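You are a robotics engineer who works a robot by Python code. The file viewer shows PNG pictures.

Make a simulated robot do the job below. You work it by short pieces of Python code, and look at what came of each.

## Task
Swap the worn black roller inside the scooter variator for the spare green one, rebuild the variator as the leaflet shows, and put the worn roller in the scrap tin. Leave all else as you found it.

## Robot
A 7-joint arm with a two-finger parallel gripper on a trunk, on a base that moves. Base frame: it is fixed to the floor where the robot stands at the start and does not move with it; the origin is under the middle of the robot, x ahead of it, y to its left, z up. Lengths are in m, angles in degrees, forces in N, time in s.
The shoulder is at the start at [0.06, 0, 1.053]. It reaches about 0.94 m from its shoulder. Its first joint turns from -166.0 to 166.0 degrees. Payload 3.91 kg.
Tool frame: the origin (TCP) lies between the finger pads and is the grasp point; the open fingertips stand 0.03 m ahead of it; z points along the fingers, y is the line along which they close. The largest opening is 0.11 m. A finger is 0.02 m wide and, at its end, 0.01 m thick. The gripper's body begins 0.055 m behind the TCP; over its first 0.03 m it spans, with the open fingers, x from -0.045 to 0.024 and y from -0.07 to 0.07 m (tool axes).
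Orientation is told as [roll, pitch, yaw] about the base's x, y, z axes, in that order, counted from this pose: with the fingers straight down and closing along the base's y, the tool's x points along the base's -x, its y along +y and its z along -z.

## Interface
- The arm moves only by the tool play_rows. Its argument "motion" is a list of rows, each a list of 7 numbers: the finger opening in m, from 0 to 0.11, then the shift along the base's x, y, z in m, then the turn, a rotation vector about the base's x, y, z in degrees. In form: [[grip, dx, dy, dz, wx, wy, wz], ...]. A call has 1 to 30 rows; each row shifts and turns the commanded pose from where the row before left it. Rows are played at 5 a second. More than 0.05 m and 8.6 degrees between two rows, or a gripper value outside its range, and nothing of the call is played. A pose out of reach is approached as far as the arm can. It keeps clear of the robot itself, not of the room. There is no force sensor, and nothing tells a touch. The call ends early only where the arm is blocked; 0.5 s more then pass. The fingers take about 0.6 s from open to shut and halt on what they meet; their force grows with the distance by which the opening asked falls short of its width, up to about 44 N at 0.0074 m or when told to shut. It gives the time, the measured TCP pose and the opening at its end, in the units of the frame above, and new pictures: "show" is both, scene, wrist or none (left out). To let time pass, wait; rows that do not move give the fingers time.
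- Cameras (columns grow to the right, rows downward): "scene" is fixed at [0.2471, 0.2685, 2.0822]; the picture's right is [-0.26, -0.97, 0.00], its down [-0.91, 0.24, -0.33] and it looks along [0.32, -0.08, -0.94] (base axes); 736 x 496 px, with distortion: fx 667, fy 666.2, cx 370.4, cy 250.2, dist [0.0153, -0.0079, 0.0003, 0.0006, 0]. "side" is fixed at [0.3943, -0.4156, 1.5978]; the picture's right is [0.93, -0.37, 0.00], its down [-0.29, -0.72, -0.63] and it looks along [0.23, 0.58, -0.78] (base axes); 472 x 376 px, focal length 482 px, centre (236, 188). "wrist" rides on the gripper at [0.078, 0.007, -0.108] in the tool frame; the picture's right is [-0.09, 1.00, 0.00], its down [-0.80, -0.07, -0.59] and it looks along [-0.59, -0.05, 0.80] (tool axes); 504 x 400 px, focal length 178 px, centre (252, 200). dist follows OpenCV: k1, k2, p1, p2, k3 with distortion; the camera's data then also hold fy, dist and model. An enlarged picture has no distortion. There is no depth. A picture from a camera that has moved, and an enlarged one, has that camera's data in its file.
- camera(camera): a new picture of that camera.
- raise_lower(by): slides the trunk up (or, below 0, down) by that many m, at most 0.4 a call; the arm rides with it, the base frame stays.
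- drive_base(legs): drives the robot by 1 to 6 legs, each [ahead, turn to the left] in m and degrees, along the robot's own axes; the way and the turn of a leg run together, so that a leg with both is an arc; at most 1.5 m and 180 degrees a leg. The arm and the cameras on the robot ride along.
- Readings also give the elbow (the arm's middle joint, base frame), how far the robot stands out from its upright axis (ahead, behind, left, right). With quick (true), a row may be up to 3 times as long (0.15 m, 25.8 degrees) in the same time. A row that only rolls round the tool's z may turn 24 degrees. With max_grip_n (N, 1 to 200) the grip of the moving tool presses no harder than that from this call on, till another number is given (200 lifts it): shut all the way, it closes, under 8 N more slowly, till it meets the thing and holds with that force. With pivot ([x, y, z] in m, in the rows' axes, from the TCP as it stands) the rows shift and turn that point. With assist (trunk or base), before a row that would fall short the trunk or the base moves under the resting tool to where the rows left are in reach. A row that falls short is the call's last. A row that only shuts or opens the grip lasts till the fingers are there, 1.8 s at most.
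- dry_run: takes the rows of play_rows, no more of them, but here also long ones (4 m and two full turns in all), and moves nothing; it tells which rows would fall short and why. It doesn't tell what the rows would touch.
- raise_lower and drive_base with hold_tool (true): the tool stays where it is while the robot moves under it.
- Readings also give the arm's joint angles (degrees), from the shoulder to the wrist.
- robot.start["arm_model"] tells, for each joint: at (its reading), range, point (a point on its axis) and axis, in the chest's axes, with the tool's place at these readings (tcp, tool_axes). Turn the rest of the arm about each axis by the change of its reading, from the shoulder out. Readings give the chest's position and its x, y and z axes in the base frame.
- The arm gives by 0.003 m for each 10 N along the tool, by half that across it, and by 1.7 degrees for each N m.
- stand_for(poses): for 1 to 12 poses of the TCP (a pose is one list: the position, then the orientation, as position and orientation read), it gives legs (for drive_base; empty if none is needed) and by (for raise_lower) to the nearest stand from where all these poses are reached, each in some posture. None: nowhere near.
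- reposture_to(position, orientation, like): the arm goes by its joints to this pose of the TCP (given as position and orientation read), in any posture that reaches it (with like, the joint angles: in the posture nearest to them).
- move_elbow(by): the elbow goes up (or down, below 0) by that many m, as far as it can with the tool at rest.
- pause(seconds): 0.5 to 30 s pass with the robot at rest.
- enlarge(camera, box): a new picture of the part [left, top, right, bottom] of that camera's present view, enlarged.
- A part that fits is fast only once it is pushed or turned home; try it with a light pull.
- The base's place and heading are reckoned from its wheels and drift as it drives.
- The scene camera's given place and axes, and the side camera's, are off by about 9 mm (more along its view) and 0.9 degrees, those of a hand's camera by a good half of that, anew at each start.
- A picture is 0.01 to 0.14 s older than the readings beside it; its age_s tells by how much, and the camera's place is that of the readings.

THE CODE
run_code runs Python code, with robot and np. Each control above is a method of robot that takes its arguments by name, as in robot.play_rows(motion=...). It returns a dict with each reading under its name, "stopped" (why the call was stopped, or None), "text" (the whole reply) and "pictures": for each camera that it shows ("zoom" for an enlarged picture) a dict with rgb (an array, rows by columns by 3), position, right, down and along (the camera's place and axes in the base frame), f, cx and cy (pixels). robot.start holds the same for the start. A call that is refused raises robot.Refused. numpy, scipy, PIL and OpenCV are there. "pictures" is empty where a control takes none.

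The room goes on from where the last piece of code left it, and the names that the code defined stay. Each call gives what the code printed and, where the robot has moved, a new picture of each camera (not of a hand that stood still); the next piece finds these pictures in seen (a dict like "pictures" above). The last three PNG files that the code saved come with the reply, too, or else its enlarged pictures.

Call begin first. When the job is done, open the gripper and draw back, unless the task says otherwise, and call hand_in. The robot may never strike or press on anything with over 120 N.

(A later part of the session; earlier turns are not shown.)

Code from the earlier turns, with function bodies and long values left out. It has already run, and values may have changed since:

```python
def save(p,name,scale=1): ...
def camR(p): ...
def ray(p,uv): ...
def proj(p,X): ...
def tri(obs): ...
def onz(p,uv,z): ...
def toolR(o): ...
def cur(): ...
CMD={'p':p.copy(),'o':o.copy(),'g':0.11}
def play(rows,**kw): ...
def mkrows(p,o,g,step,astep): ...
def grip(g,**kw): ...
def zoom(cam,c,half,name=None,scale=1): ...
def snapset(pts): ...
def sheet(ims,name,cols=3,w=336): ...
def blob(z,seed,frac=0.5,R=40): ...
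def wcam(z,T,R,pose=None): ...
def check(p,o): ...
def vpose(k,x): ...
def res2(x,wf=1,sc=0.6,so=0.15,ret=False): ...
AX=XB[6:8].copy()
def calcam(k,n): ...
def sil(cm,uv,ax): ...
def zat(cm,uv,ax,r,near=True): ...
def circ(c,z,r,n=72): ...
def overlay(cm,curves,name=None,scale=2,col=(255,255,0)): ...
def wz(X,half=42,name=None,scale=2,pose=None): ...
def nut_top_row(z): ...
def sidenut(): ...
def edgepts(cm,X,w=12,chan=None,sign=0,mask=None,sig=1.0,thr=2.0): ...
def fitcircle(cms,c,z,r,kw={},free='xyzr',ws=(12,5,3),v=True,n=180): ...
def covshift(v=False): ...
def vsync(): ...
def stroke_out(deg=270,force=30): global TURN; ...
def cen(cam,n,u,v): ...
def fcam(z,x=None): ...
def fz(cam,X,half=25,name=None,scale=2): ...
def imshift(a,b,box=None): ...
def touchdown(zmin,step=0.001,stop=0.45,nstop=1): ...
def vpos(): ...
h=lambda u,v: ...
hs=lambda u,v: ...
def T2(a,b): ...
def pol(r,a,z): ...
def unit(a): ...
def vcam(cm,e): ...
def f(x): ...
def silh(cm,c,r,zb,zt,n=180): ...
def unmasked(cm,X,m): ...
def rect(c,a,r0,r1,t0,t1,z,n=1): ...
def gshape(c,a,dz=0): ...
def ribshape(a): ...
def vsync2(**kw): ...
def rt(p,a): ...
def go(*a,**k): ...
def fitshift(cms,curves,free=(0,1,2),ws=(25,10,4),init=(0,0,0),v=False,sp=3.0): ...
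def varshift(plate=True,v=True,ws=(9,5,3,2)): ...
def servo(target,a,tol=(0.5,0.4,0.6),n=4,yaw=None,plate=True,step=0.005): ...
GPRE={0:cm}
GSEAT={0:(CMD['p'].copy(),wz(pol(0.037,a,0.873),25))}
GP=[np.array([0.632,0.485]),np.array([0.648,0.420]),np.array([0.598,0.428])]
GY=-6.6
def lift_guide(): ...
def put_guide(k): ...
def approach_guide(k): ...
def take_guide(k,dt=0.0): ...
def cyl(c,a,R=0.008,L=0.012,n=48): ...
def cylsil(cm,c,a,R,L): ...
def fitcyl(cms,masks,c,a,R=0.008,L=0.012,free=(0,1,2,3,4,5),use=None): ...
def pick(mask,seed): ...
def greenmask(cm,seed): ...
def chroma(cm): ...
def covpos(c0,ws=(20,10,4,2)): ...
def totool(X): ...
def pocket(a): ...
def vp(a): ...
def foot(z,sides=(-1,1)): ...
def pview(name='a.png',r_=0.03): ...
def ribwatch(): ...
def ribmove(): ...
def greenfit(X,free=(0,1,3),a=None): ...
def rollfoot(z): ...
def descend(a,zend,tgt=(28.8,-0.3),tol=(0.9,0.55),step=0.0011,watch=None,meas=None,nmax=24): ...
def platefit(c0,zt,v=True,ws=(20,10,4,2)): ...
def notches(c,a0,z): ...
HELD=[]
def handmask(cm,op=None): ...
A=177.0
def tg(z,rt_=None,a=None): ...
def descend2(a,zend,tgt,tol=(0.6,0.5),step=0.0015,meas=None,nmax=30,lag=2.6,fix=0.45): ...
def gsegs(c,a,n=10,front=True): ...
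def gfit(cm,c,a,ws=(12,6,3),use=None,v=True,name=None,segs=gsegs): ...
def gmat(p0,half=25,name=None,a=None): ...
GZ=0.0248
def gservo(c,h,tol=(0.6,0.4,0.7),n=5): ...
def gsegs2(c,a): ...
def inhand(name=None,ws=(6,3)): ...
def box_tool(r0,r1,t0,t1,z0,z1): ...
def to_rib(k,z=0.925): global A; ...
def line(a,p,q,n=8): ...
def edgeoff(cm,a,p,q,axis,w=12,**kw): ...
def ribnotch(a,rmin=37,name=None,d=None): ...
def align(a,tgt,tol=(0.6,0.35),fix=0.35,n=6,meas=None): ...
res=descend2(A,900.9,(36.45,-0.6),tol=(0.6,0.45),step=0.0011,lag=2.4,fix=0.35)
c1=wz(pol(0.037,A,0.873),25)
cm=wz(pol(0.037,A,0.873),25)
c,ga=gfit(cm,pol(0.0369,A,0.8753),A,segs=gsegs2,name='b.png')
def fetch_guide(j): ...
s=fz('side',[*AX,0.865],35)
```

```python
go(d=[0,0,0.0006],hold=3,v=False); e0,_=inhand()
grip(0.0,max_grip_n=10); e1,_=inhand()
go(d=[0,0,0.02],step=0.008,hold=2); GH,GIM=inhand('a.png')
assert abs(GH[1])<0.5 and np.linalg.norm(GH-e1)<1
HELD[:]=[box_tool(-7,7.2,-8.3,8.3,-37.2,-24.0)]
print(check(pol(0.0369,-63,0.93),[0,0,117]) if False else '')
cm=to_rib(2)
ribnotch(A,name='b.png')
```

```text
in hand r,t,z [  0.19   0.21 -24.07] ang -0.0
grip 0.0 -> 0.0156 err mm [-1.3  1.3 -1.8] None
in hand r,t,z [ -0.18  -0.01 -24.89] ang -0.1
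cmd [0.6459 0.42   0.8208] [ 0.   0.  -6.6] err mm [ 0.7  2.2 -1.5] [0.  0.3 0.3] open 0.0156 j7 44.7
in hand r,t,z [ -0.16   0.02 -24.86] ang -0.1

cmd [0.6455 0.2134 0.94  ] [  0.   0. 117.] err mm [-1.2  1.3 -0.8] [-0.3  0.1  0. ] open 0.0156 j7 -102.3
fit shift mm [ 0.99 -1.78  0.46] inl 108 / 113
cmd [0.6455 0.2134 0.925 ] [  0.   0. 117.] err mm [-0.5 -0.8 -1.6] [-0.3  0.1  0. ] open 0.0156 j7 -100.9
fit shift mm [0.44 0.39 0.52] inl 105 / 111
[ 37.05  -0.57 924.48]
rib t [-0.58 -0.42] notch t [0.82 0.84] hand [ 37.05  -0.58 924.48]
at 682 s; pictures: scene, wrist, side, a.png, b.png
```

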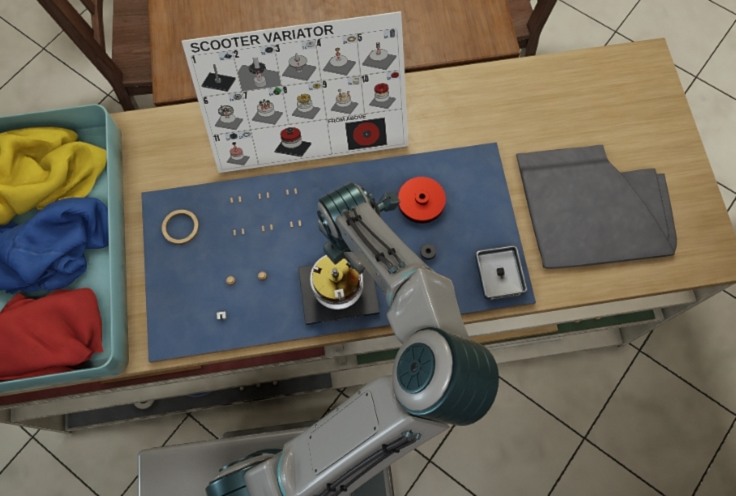

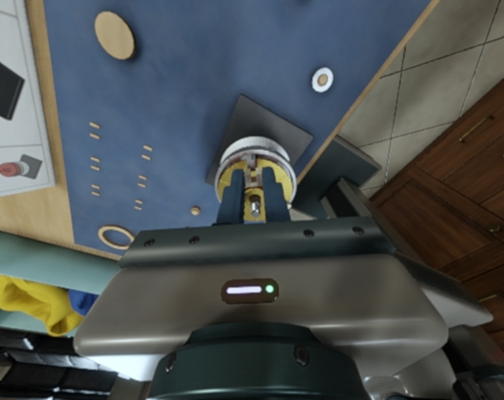

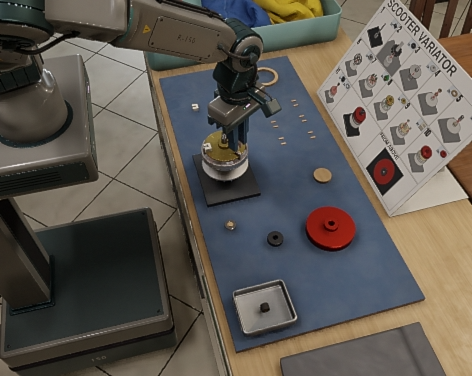

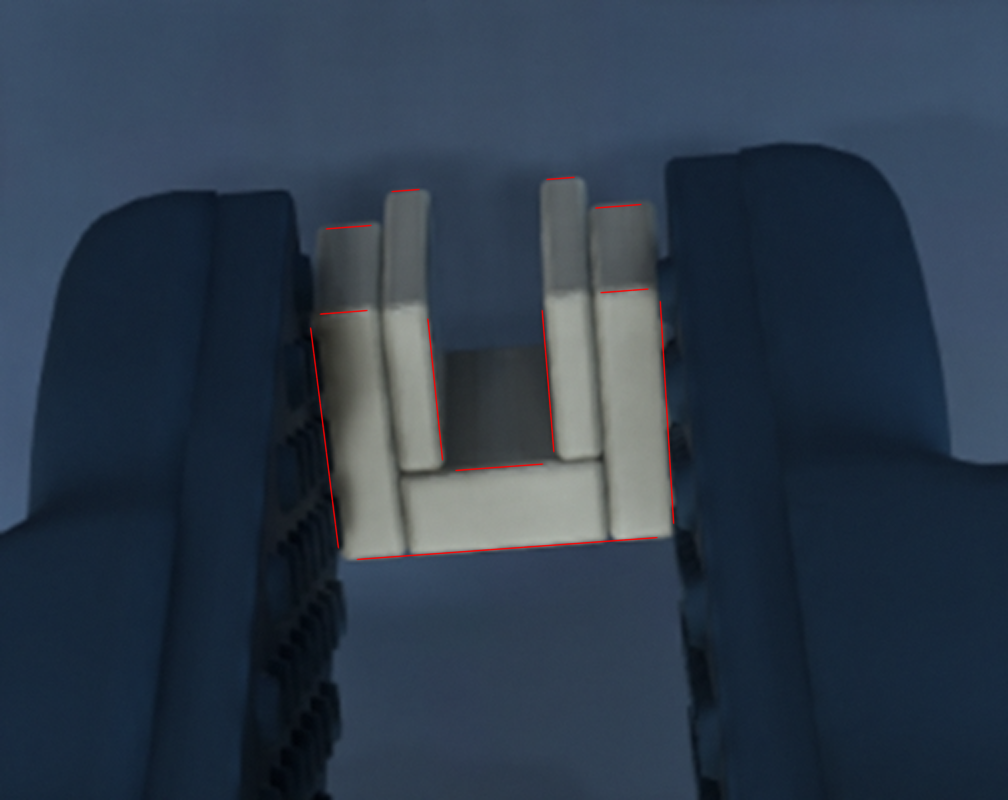

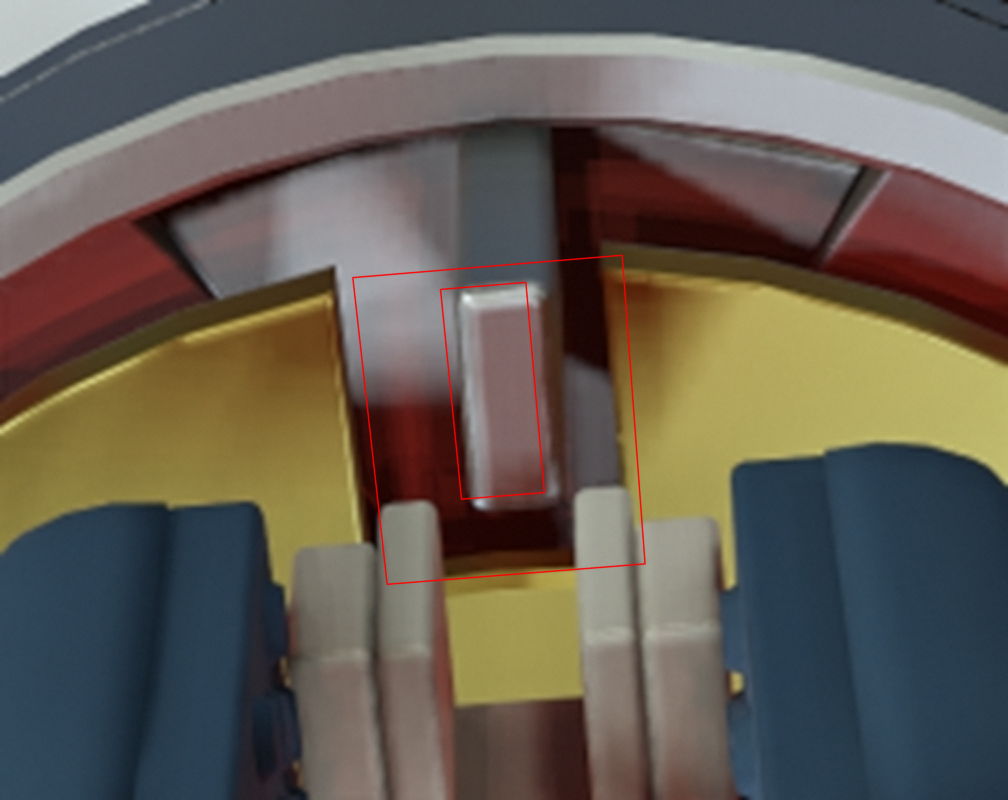

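```python
servo(tg(0.9125,(36.6,-0.6)),A,tol=(0.7,0.5,0.8),n=3,plate=False,step=0.004)
cm=ribnotch(A,rmin=39,name='a.png')
res=descend2(A,910.8,(36.6,-0.6),tol=(0.6,0.4),step=0.0011,lag=2.2,fix=0.35)
cm=ribnotch(A,rmin=40,name='b.png')
```

```text
at [ 36.95   0.03 913.65] err [0.35 0.63 1.15]
  at [ 36.21  -0.73 912.59] err [-0.39 -0.13  0.09]
rib t [-0.6  -0.43] notch t [0.8  0.84] hand [ 36.17  -0.76 912.47]
[ 36.21  -0.73 911.49] [ 36.3   -0.7  911.51]
[ 36.21  -0.73 910.39] [ 36.3   -0.71 910.23]
rib t [-0.61 -0.42] notch t [0.8  0.85] hand [ 36.3   -0.71 910.24]
at 687 s; pictures: scene, wrist, side, a.png, b.png
```

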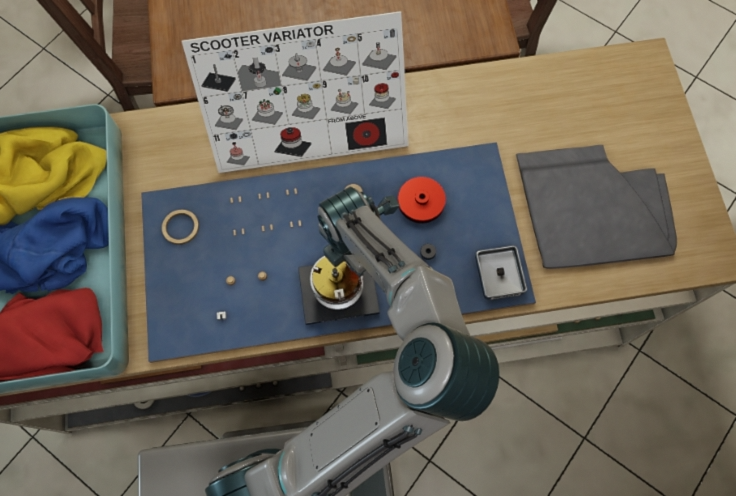

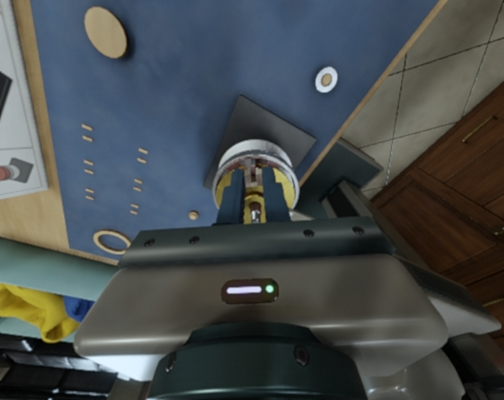

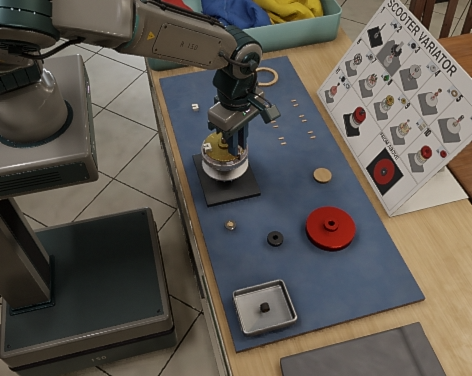

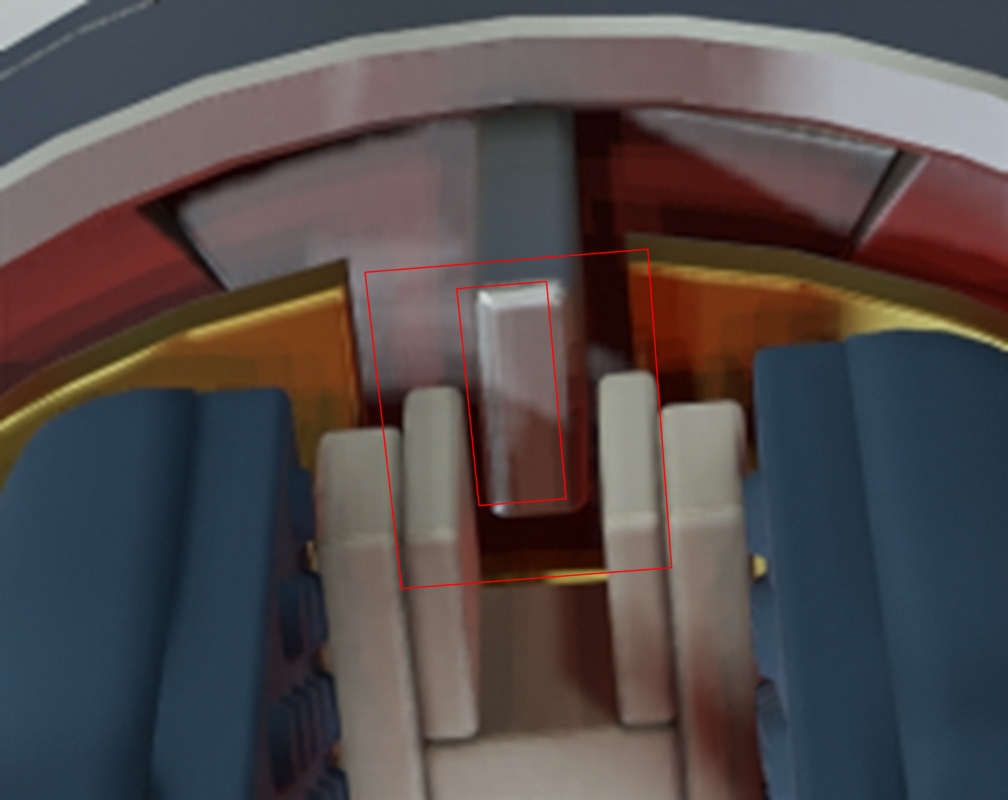

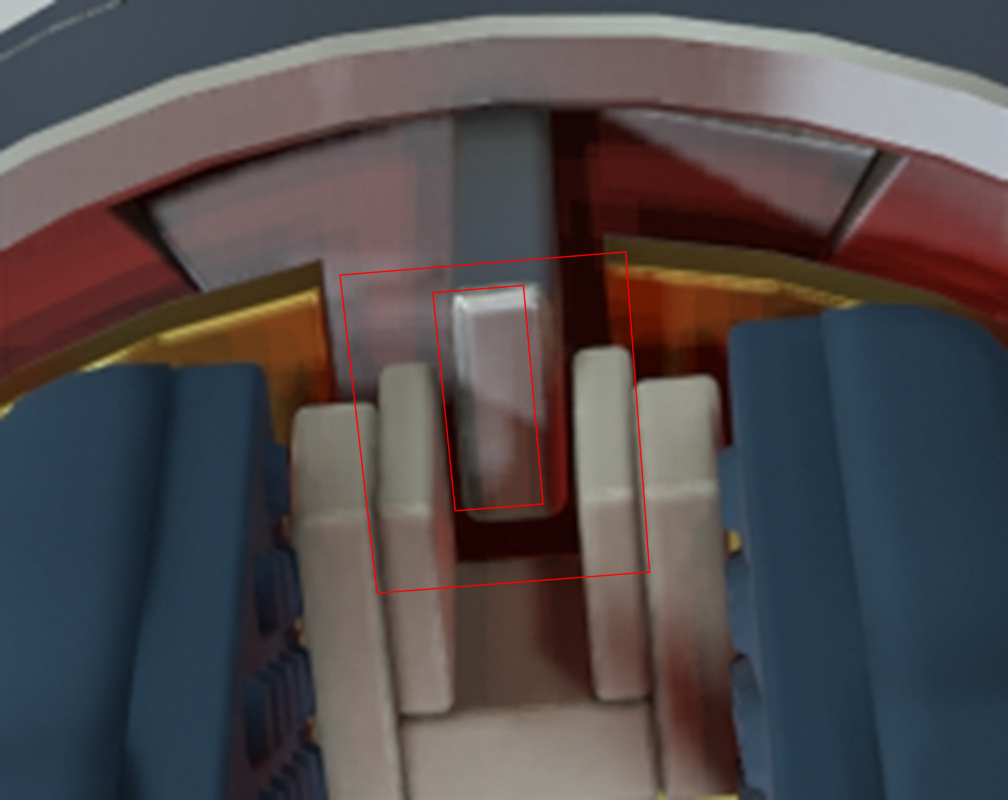

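```python
res=descend2(A,906.2,(36.6,-0.5),tol=(0.6,0.45),step=0.0011,lag=2.2,fix=0.35); print(res)
cm=ribnotch(A,rmin=40.5,name='a.png')
if res[0]=='end':
    align(A,(36.6,0.7),tol=(0.6,0.3),n=7)
    cm=ribnotch(A,rmin=40.5,name='b.png'); inhand()
```

```text
[ 36.21  -0.73 909.29] [ 36.27  -0.71 909.05]
[ 36.21  -0.73 908.19] [ 37.08   0.02 908.09]
[ 36.21  -1.08 908.19] [ 37.06  -0.03 908.2 ]
[ 36.21  -1.43 908.19] [ 36.45  -0.83 908.17]
[ 36.21  -1.43 907.09] [ 36.49  -0.8  908.14]
[ 36.21  -1.43 905.99] [ 36.57  -0.83 906.57]
[ 36.21  -1.43 904.89] [ 37.32  -1.31 905.3 ]
[ 35.86  -1.08 904.89] [ 36.34  -0.61 904.57]
('end', array([ 36.34,  -0.61, 904.57]))
rib t [-0.62 -0.44] notch t [0.76 0.03] hand [ 36.38  -0.64 904.68]
[ 35.86  -0.73 904.89] [ 36.43  -0.63 904.78]
[ 35.86  -0.38 904.89] [ 35.96  -0.18 906.35]
[ 36.21  -0.03 904.89] [ 36.53   0.49 906.13]
rib t [ 0.06 -0.4 ] notch t [0.64 0.79] hand [ 36.53   0.49 906.13]
in hand r,t,z [ -0.18  -0.11 -24.91] ang 0.4
at 698 s; pictures: scene, wrist, side, a.png, b.png
```

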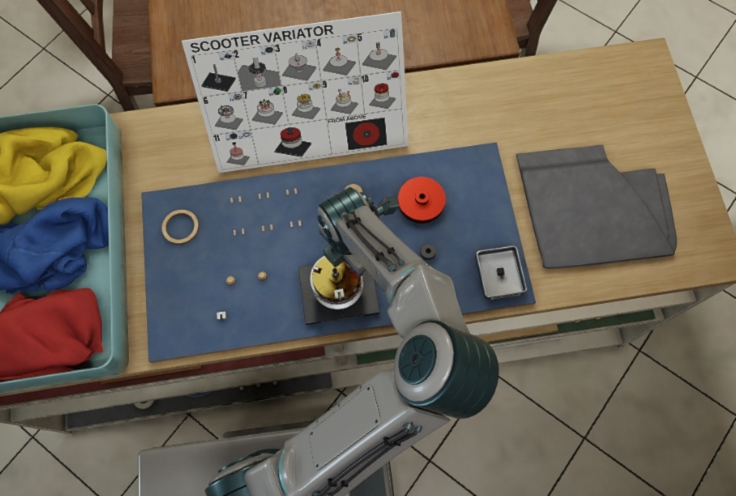

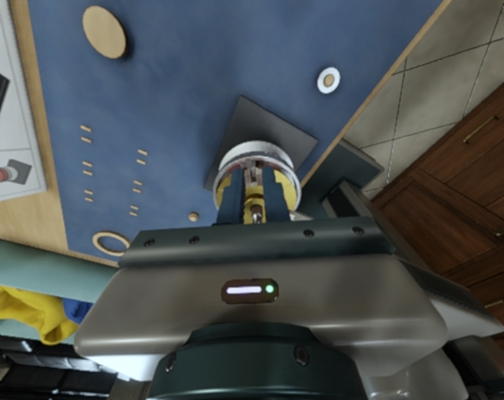

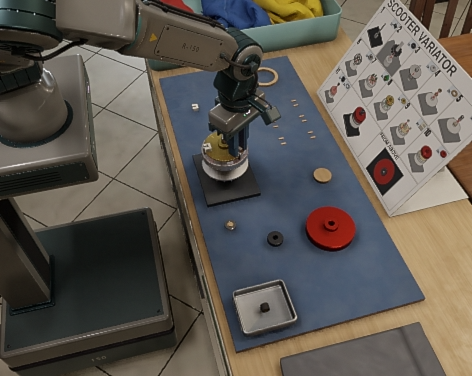

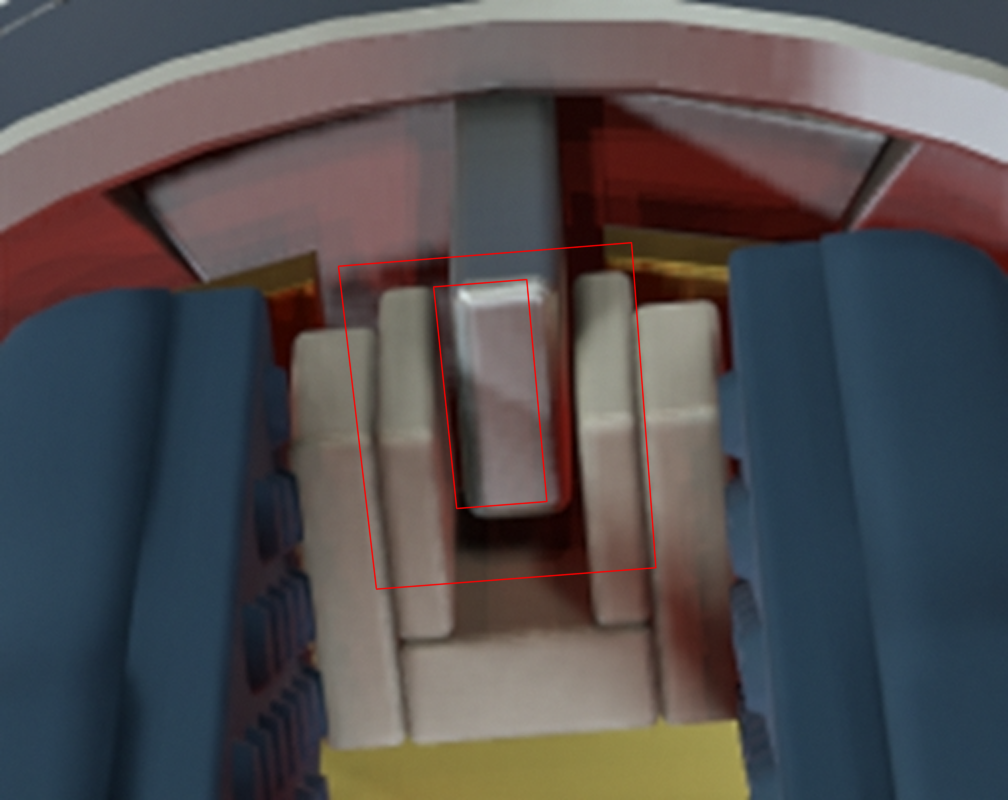

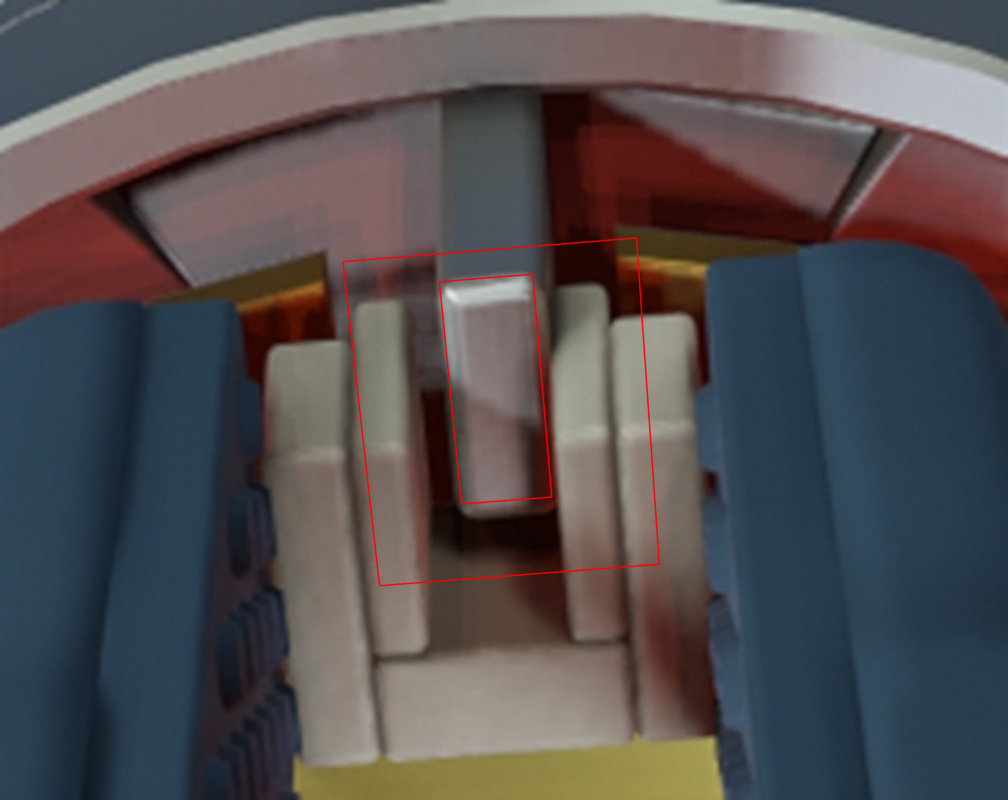

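```python
res=descend2(A,899.9,(36.6,0.75),tol=(0.6,0.42),step=0.0010,lag=2.4,fix=0.35); print(res)
cm=ribnotch(A,rmin=40.5,name='b.png'); inhand()
s=fz('side',pol(0.03,A,0.87),25,'a.png')
```

```text
[ 36.21  -0.03 903.89] [ 35.66  -0.13 904.46]
[ 36.56   0.32 903.89] [ 35.58  -0.11 904.24]
[ 36.91   0.67 903.89] [ 36.23   0.66 903.98]
[ 36.91   0.67 902.89] [ 36.29   0.64 903.02]
[ 36.91   0.67 901.89] [ 36.34   0.64 901.91]
[ 36.91   0.67 900.89] [ 36.36   0.68 900.79]
[ 36.91   0.67 899.89] [ 36.67   0.82 900.11]
[ 36.91   0.67 898.89] [ 36.5    0.77 899.56]
('end', array([ 36.5 ,   0.77, 899.56]))
rib t [ 0.81 -0.16] notch t [nan nan] hand [ 36.5    0.77 899.56]
in hand r,t,z [ -0.34  -0.15 -25.2 ] ang 0.0
at 706 s; pictures: scene, wrist, side, b.png, a.png
```

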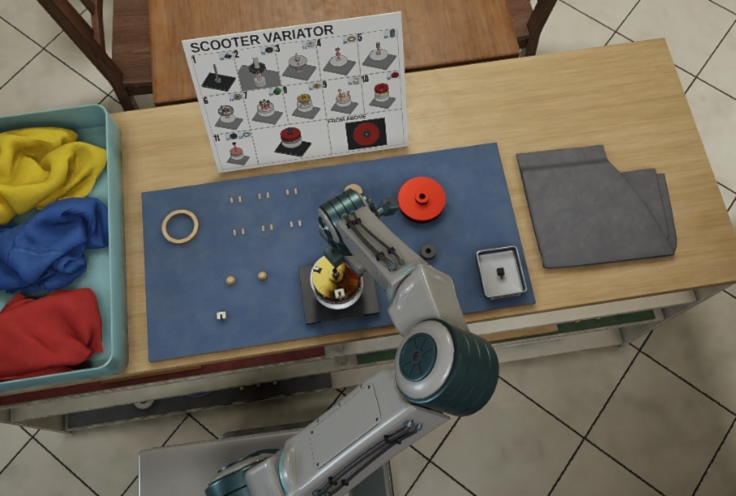

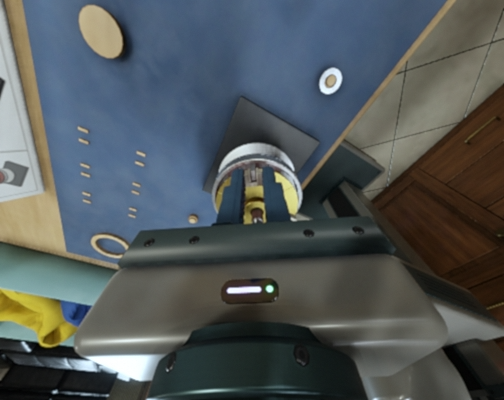

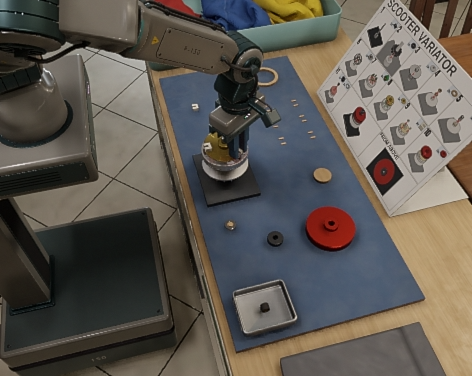

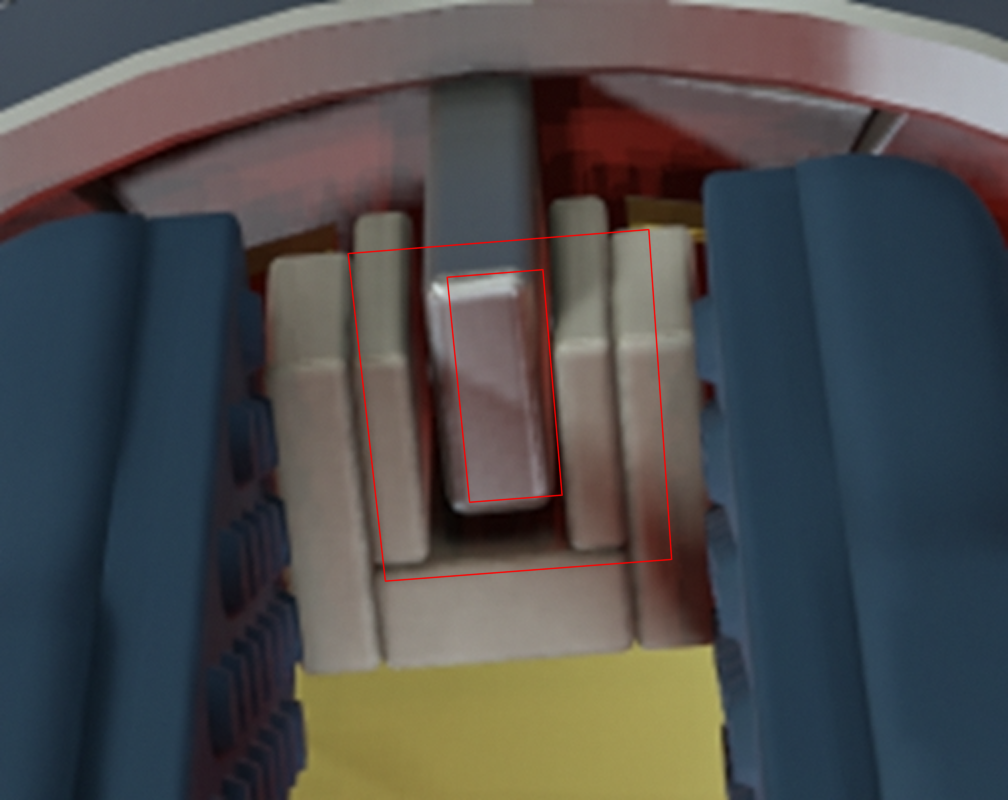

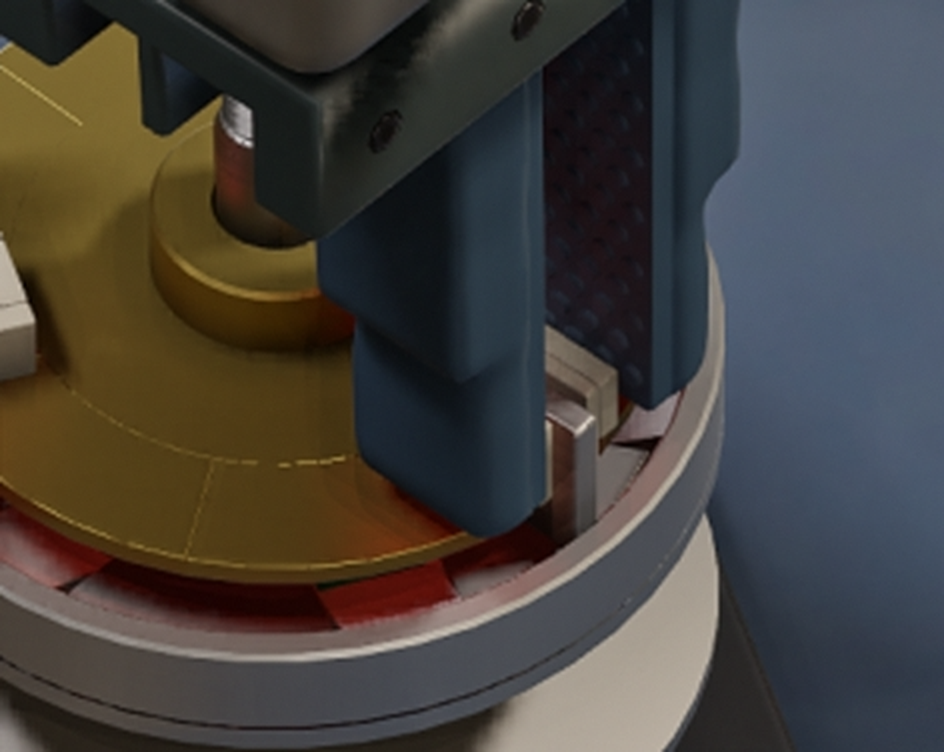

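```python
s0=fz('side',[*AX,0.865],35)
grip(0.026); HELD[:]=[]
c1=wz(pol(0.037,A,0.873),25)
go(d=[0,0,0.015],step=0.005,hold=3); cm=vsync2(plate=False)
cm=wz(pol(0.037,A,0.873),25)
sheet([GPRE[2],c1],'b.png',cols=2,w=600)
e0=fetch_guide(0)
s=fz('side',[*AX,0.865],35)
sheet([s0,overlay(s,gshape(AX,177)+gshape(AX,-63),col=(255,0,0))],'a.png',cols=2,w=800)
```

```text
grip 0.026 -> 0.0265 err mm [ 0.8 -0.8  0.4] None
cmd [0.6461 0.2137 0.9139] [  0.   0. 117.] err mm [ 0.9 -1.4 -2. ] [-0.3  0.1  0. ] open 0.0265 j7 -100.2
fit shift mm [0.11 0.24 0.23] inl 75 / 82
cmd [0.632 0.485 0.83 ] [ 0.   0.  -6.6] err mm [ 0.3  0.1 -2.4] [-0.3  0.   0.3] open 0.0284 j7 55.9
guide [632.17 485.66 776.83 173.06] rms 0.49 n 58
  h 0.04 err r,t,z [-0.88  0.02  0.71] ang 173.1
  h 0.0248 err r,t,z [ 0.7  -0.09  0.56] ang 173.1
  h 0.0248 err r,t,z [0.77 0.87 0.52] ang 173.2
  h 0.0248 err r,t,z [-0.35 -0.06 -0.53] ang 173.0
in hand r,t,z [  0.41   0.06 -24.18] ang -0.3
at 719 s; pictures: scene, wrist, side, b.png, c.png, a.png
```

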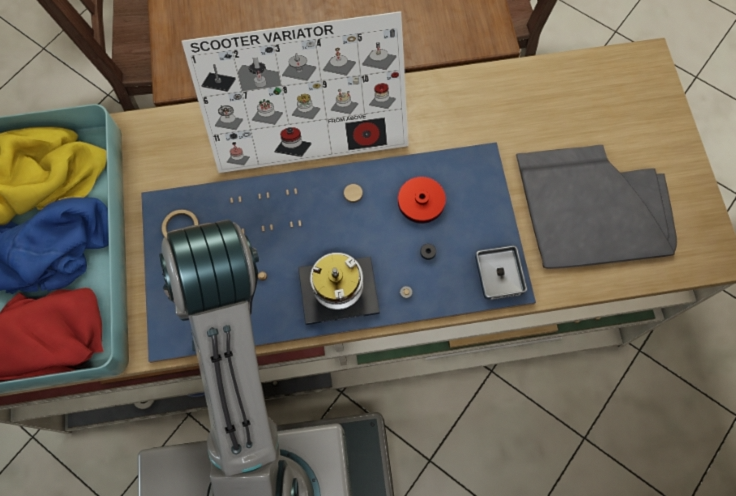

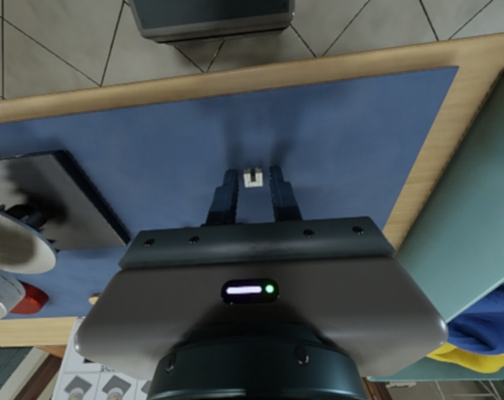

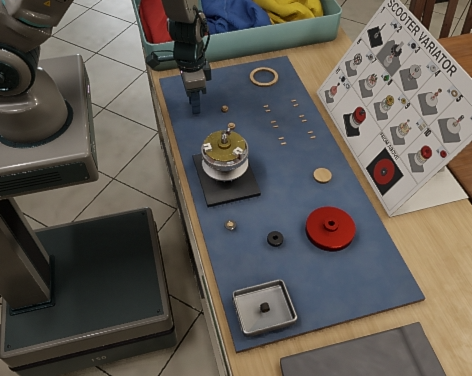

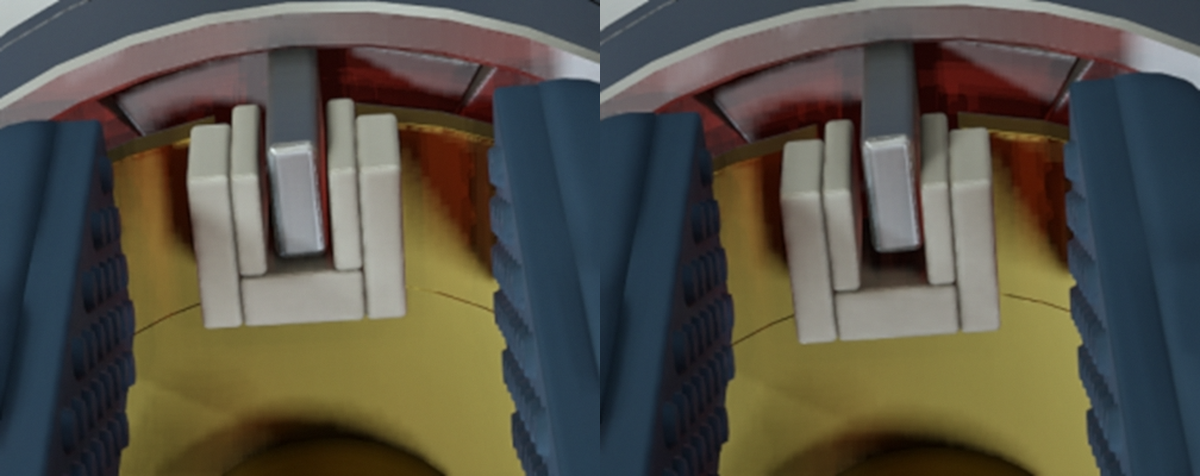

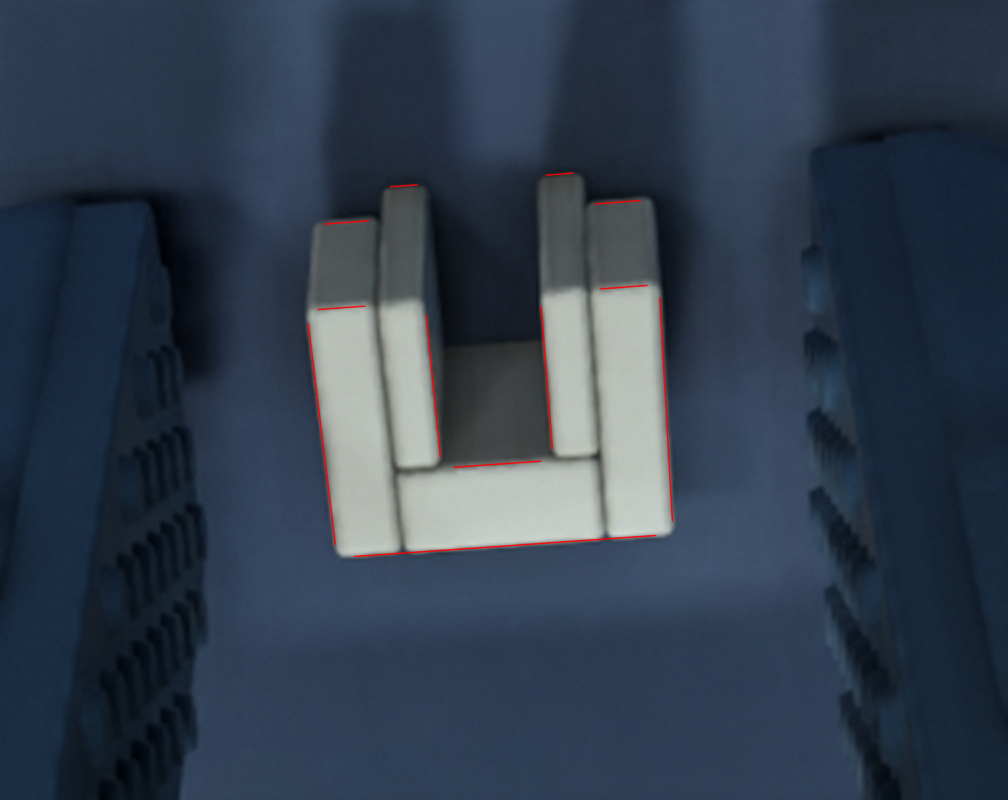

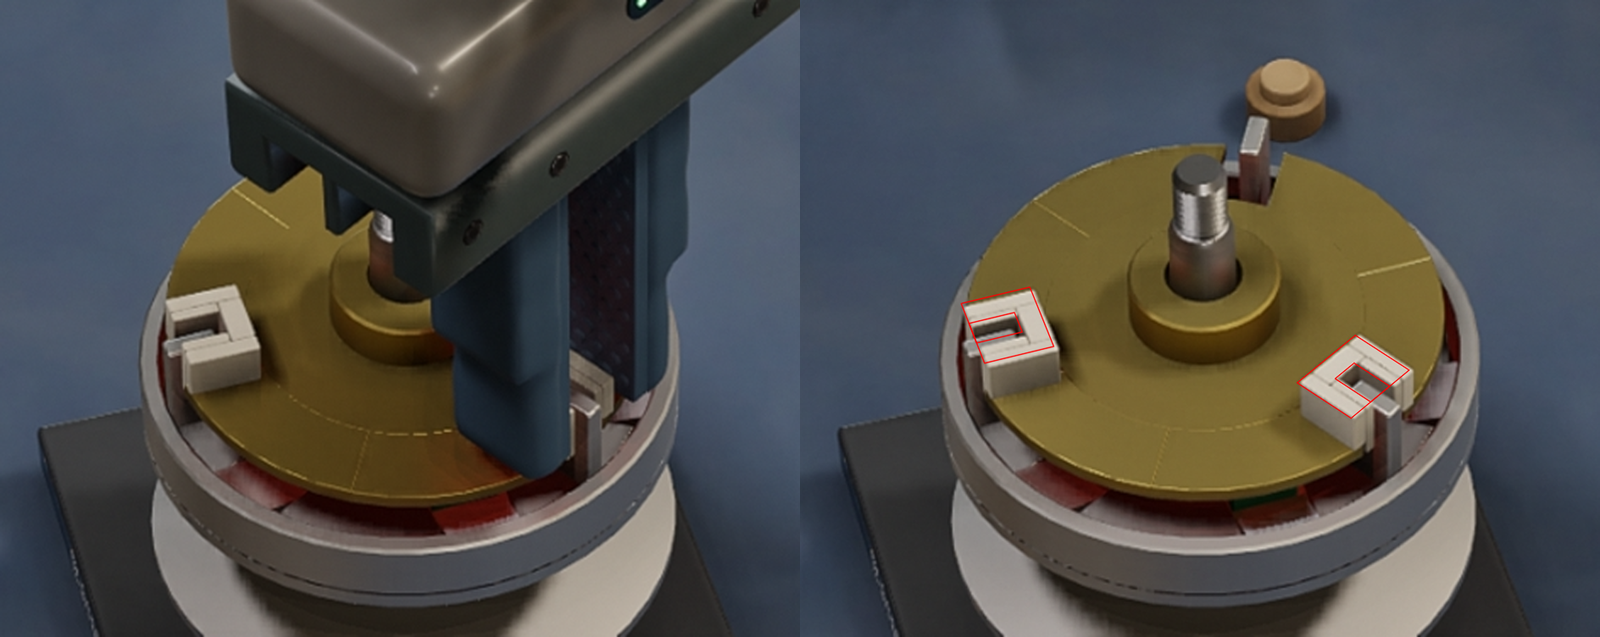

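```python
grip(0.0,max_grip_n=10); e1,_=inhand()
go(d=[0,0,0.02],step=0.008,hold=2); GH,GIM=inhand()
assert abs(GH[1])<0.5 and np.linalg.norm(GH-e1)<1
HELD[:]=[box_tool(-7,7.4,-8.3,8.3,-37.2,-24.0)]
cm=to_rib(0)
ribnotch(A,name='b.png')
```

```text
grip 0.0 -> 0.0157 err mm [ 0.3 -0.8 -0.4] None
in hand r,t,z [  0.27   0.   -24.38] ang -0.3
cmd [0.6328 0.4864 0.8198] [ 0.   0.  -6.6] err mm [ 1.  -0.9 -1.1] [-0.3  0.   0.3] open 0.0157 j7 56.9
in hand r,t,z [  0.24   0.02 -24.42] ang -0.3
cmd [0.6488 0.2772 0.94  ] [   0.    0. -123.] err mm [-0.3 -1.  -0.7] [-0.2 -0.2  0.2] open 0.0157 j7 110.1
fit shift mm [ 0.99  1.59 -0.31] inl 136 / 138
cmd [0.6488 0.2772 0.925 ] [   0.    0. -123.] err mm [ 1.8  2.  -1.2] [-0.2 -0.2  0.2] open 0.0157 j7 111.3
fit shift mm [-0.34 -0.77  0.23] inl 130 / 137
[ 37.73   0.14 924.77]
rib t [0.2  0.33] notch t [0.89 0.88] hand [ 37.76   0.15 924.9 ]
at 728 s; pictures: scene, wrist, side, b.png
```

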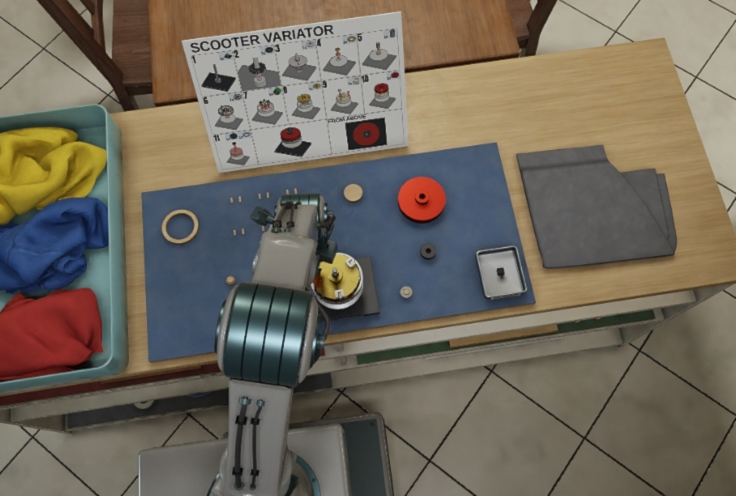

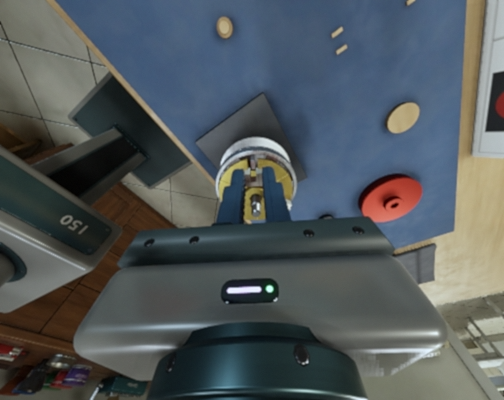

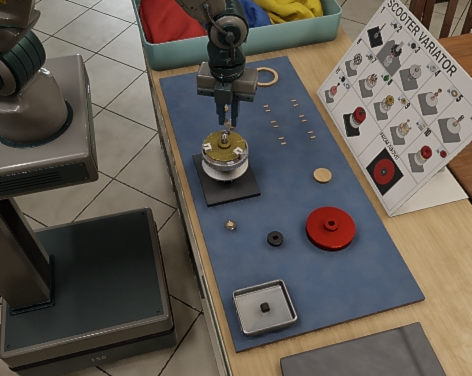

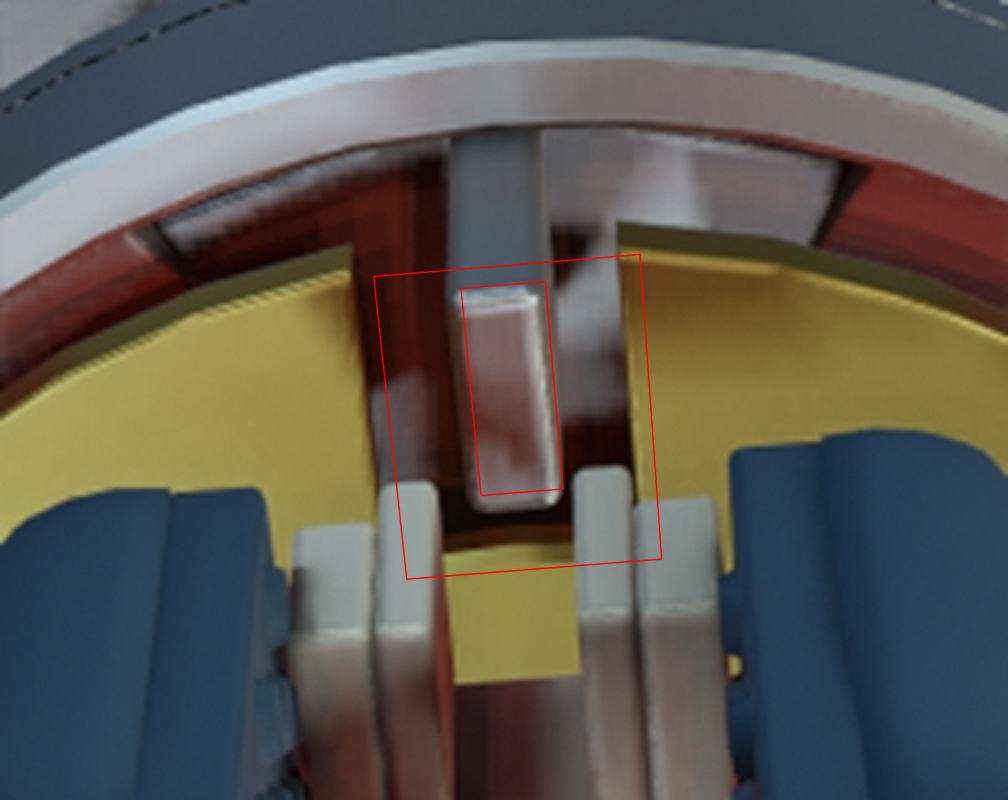

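```python
servo(tg(0.9125,(36.8,0.5)),A,tol=(0.7,0.5,0.8),n=3,plate=False,step=0.004)
cm=ribnotch(A,rmin=39,name='a.png')
def gwire(c,a):
    c=np.array(c); R=lambda r0,r1,t,z: rect(c,a,r0/1000,r1/1000,-t/1000,t/1000,c[2]+z/1000)
    return [R(-6.5,6.45,7.8,0),R(-6.5,6.45,7.8,-8.2),R(-6.5,6.45,4.7,-11.5)]
s=fz('side',pol(0.035,A,0.875),20)
gc=CMD['p']+(0.4*unit(A)+np.array([0,0,-24.2]))/1000
overlay(s,gwire(gc,A)+[(x,(0,255,0)) for x in ribshape(A)+[rect(AX,A,0.0299,0.0435,-0.00555+0.00088,0.00555+0.00088,0.8671)]],'b.png',col=(255,0,0))
```

```text
at [ 37.65   0.13 913.01] err [ 0.85 -0.37  0.51]
  at [ 37.15   0.25 912.97] err [ 0.35 -0.25  0.47]
rib t [ 0.43 -0.39] notch t [0.86 0.87] hand [ 37.11   0.25 912.88]
at 731 s; pictures: scene, wrist, side, a.png, b.png
```

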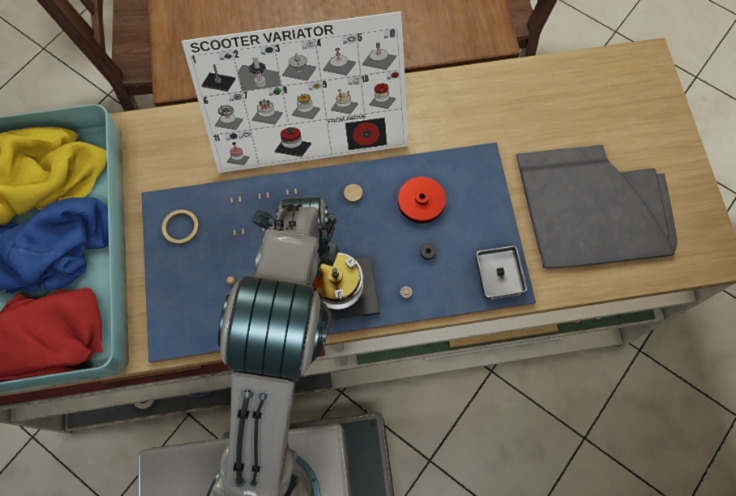

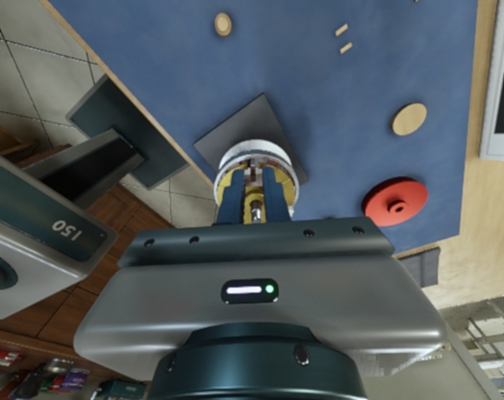

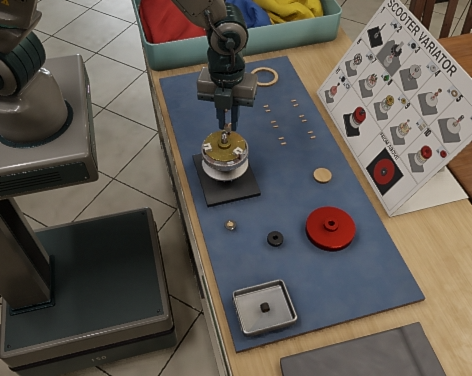

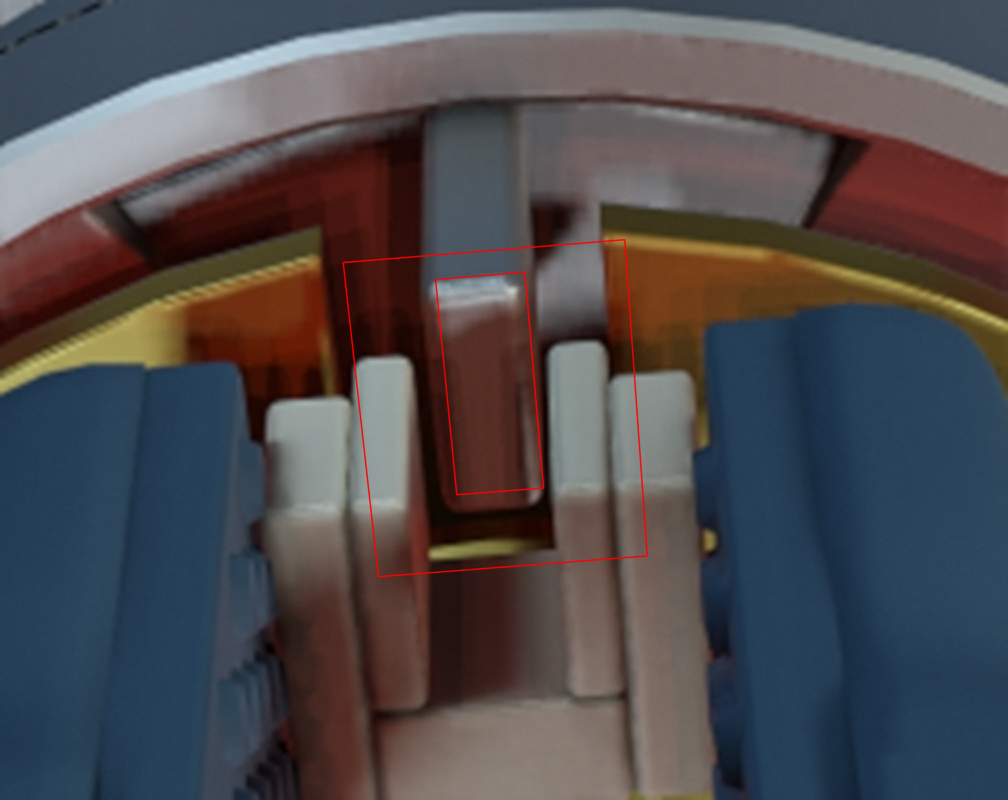

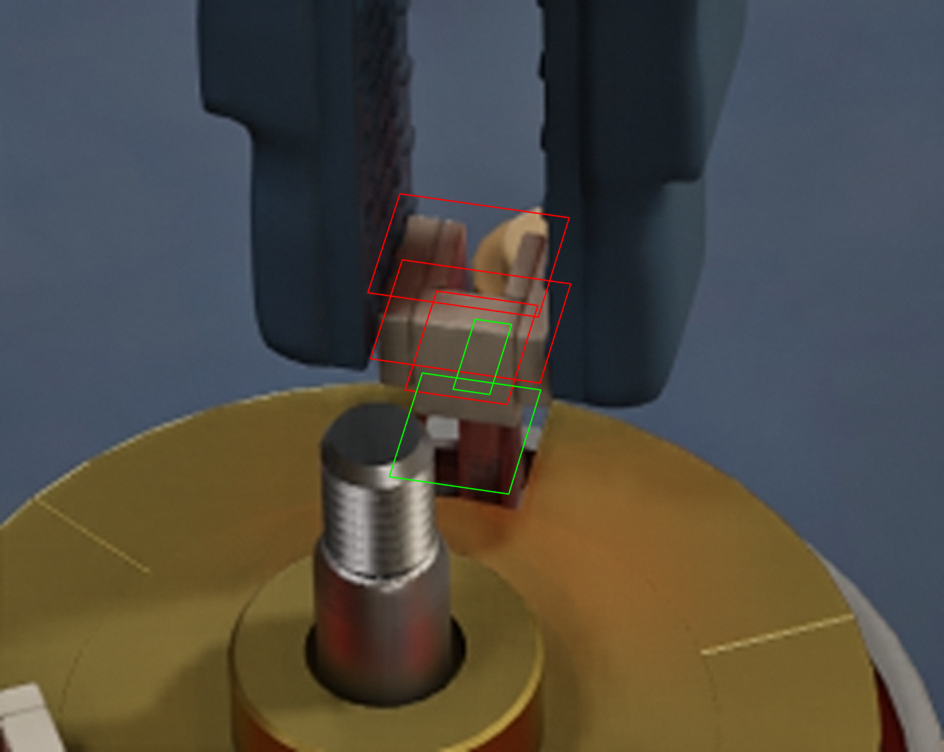

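```python
def sideview(name='b.png'):
    p=vp(A); s=fz('side',pol(0.035,A,0.875),20); s['cx']+=4.5; s['cy']+=6.5
    gc=tg(p[2]/1000-0.0242,(p[0]+0.4,p[1]))
    overlay(s,gwire(gc,A)+[(x,(0,255,0)) for x in [rect(AX,A,0.02975,0.0435,-0.00555+0.00088,0.00555+0.00088,0.8671)]],name,col=(255,0,0)); print(p); return s
res=descend2(A,910.9,(36.3,0.4),tol=(0.45,0.45),step=0.001,lag=2.2,fix=0.35); print(res)
cm=ribnotch(A,rmin=40,name='a.png'); sideview()
```

```text
[ 36.8    0.25 912.97] [ 37.2    0.27 912.93]
[ 36.45   0.25 912.97] [ 35.94   0.8  912.87]
[ 36.45   0.25 911.97] [ 36.13   0.48 911.25]
[ 36.45   0.25 910.97] [ 36.2    0.42 910.21]
('end', array([ 36.2 ,   0.42, 910.21]))
rib t [ 0.64 -0.43] notch t [0.87 0.87] hand [ 36.2    0.42 910.21]
[ 36.2    0.42 910.21]
at 735 s; pictures: scene, wrist, side, a.png, b.png
```

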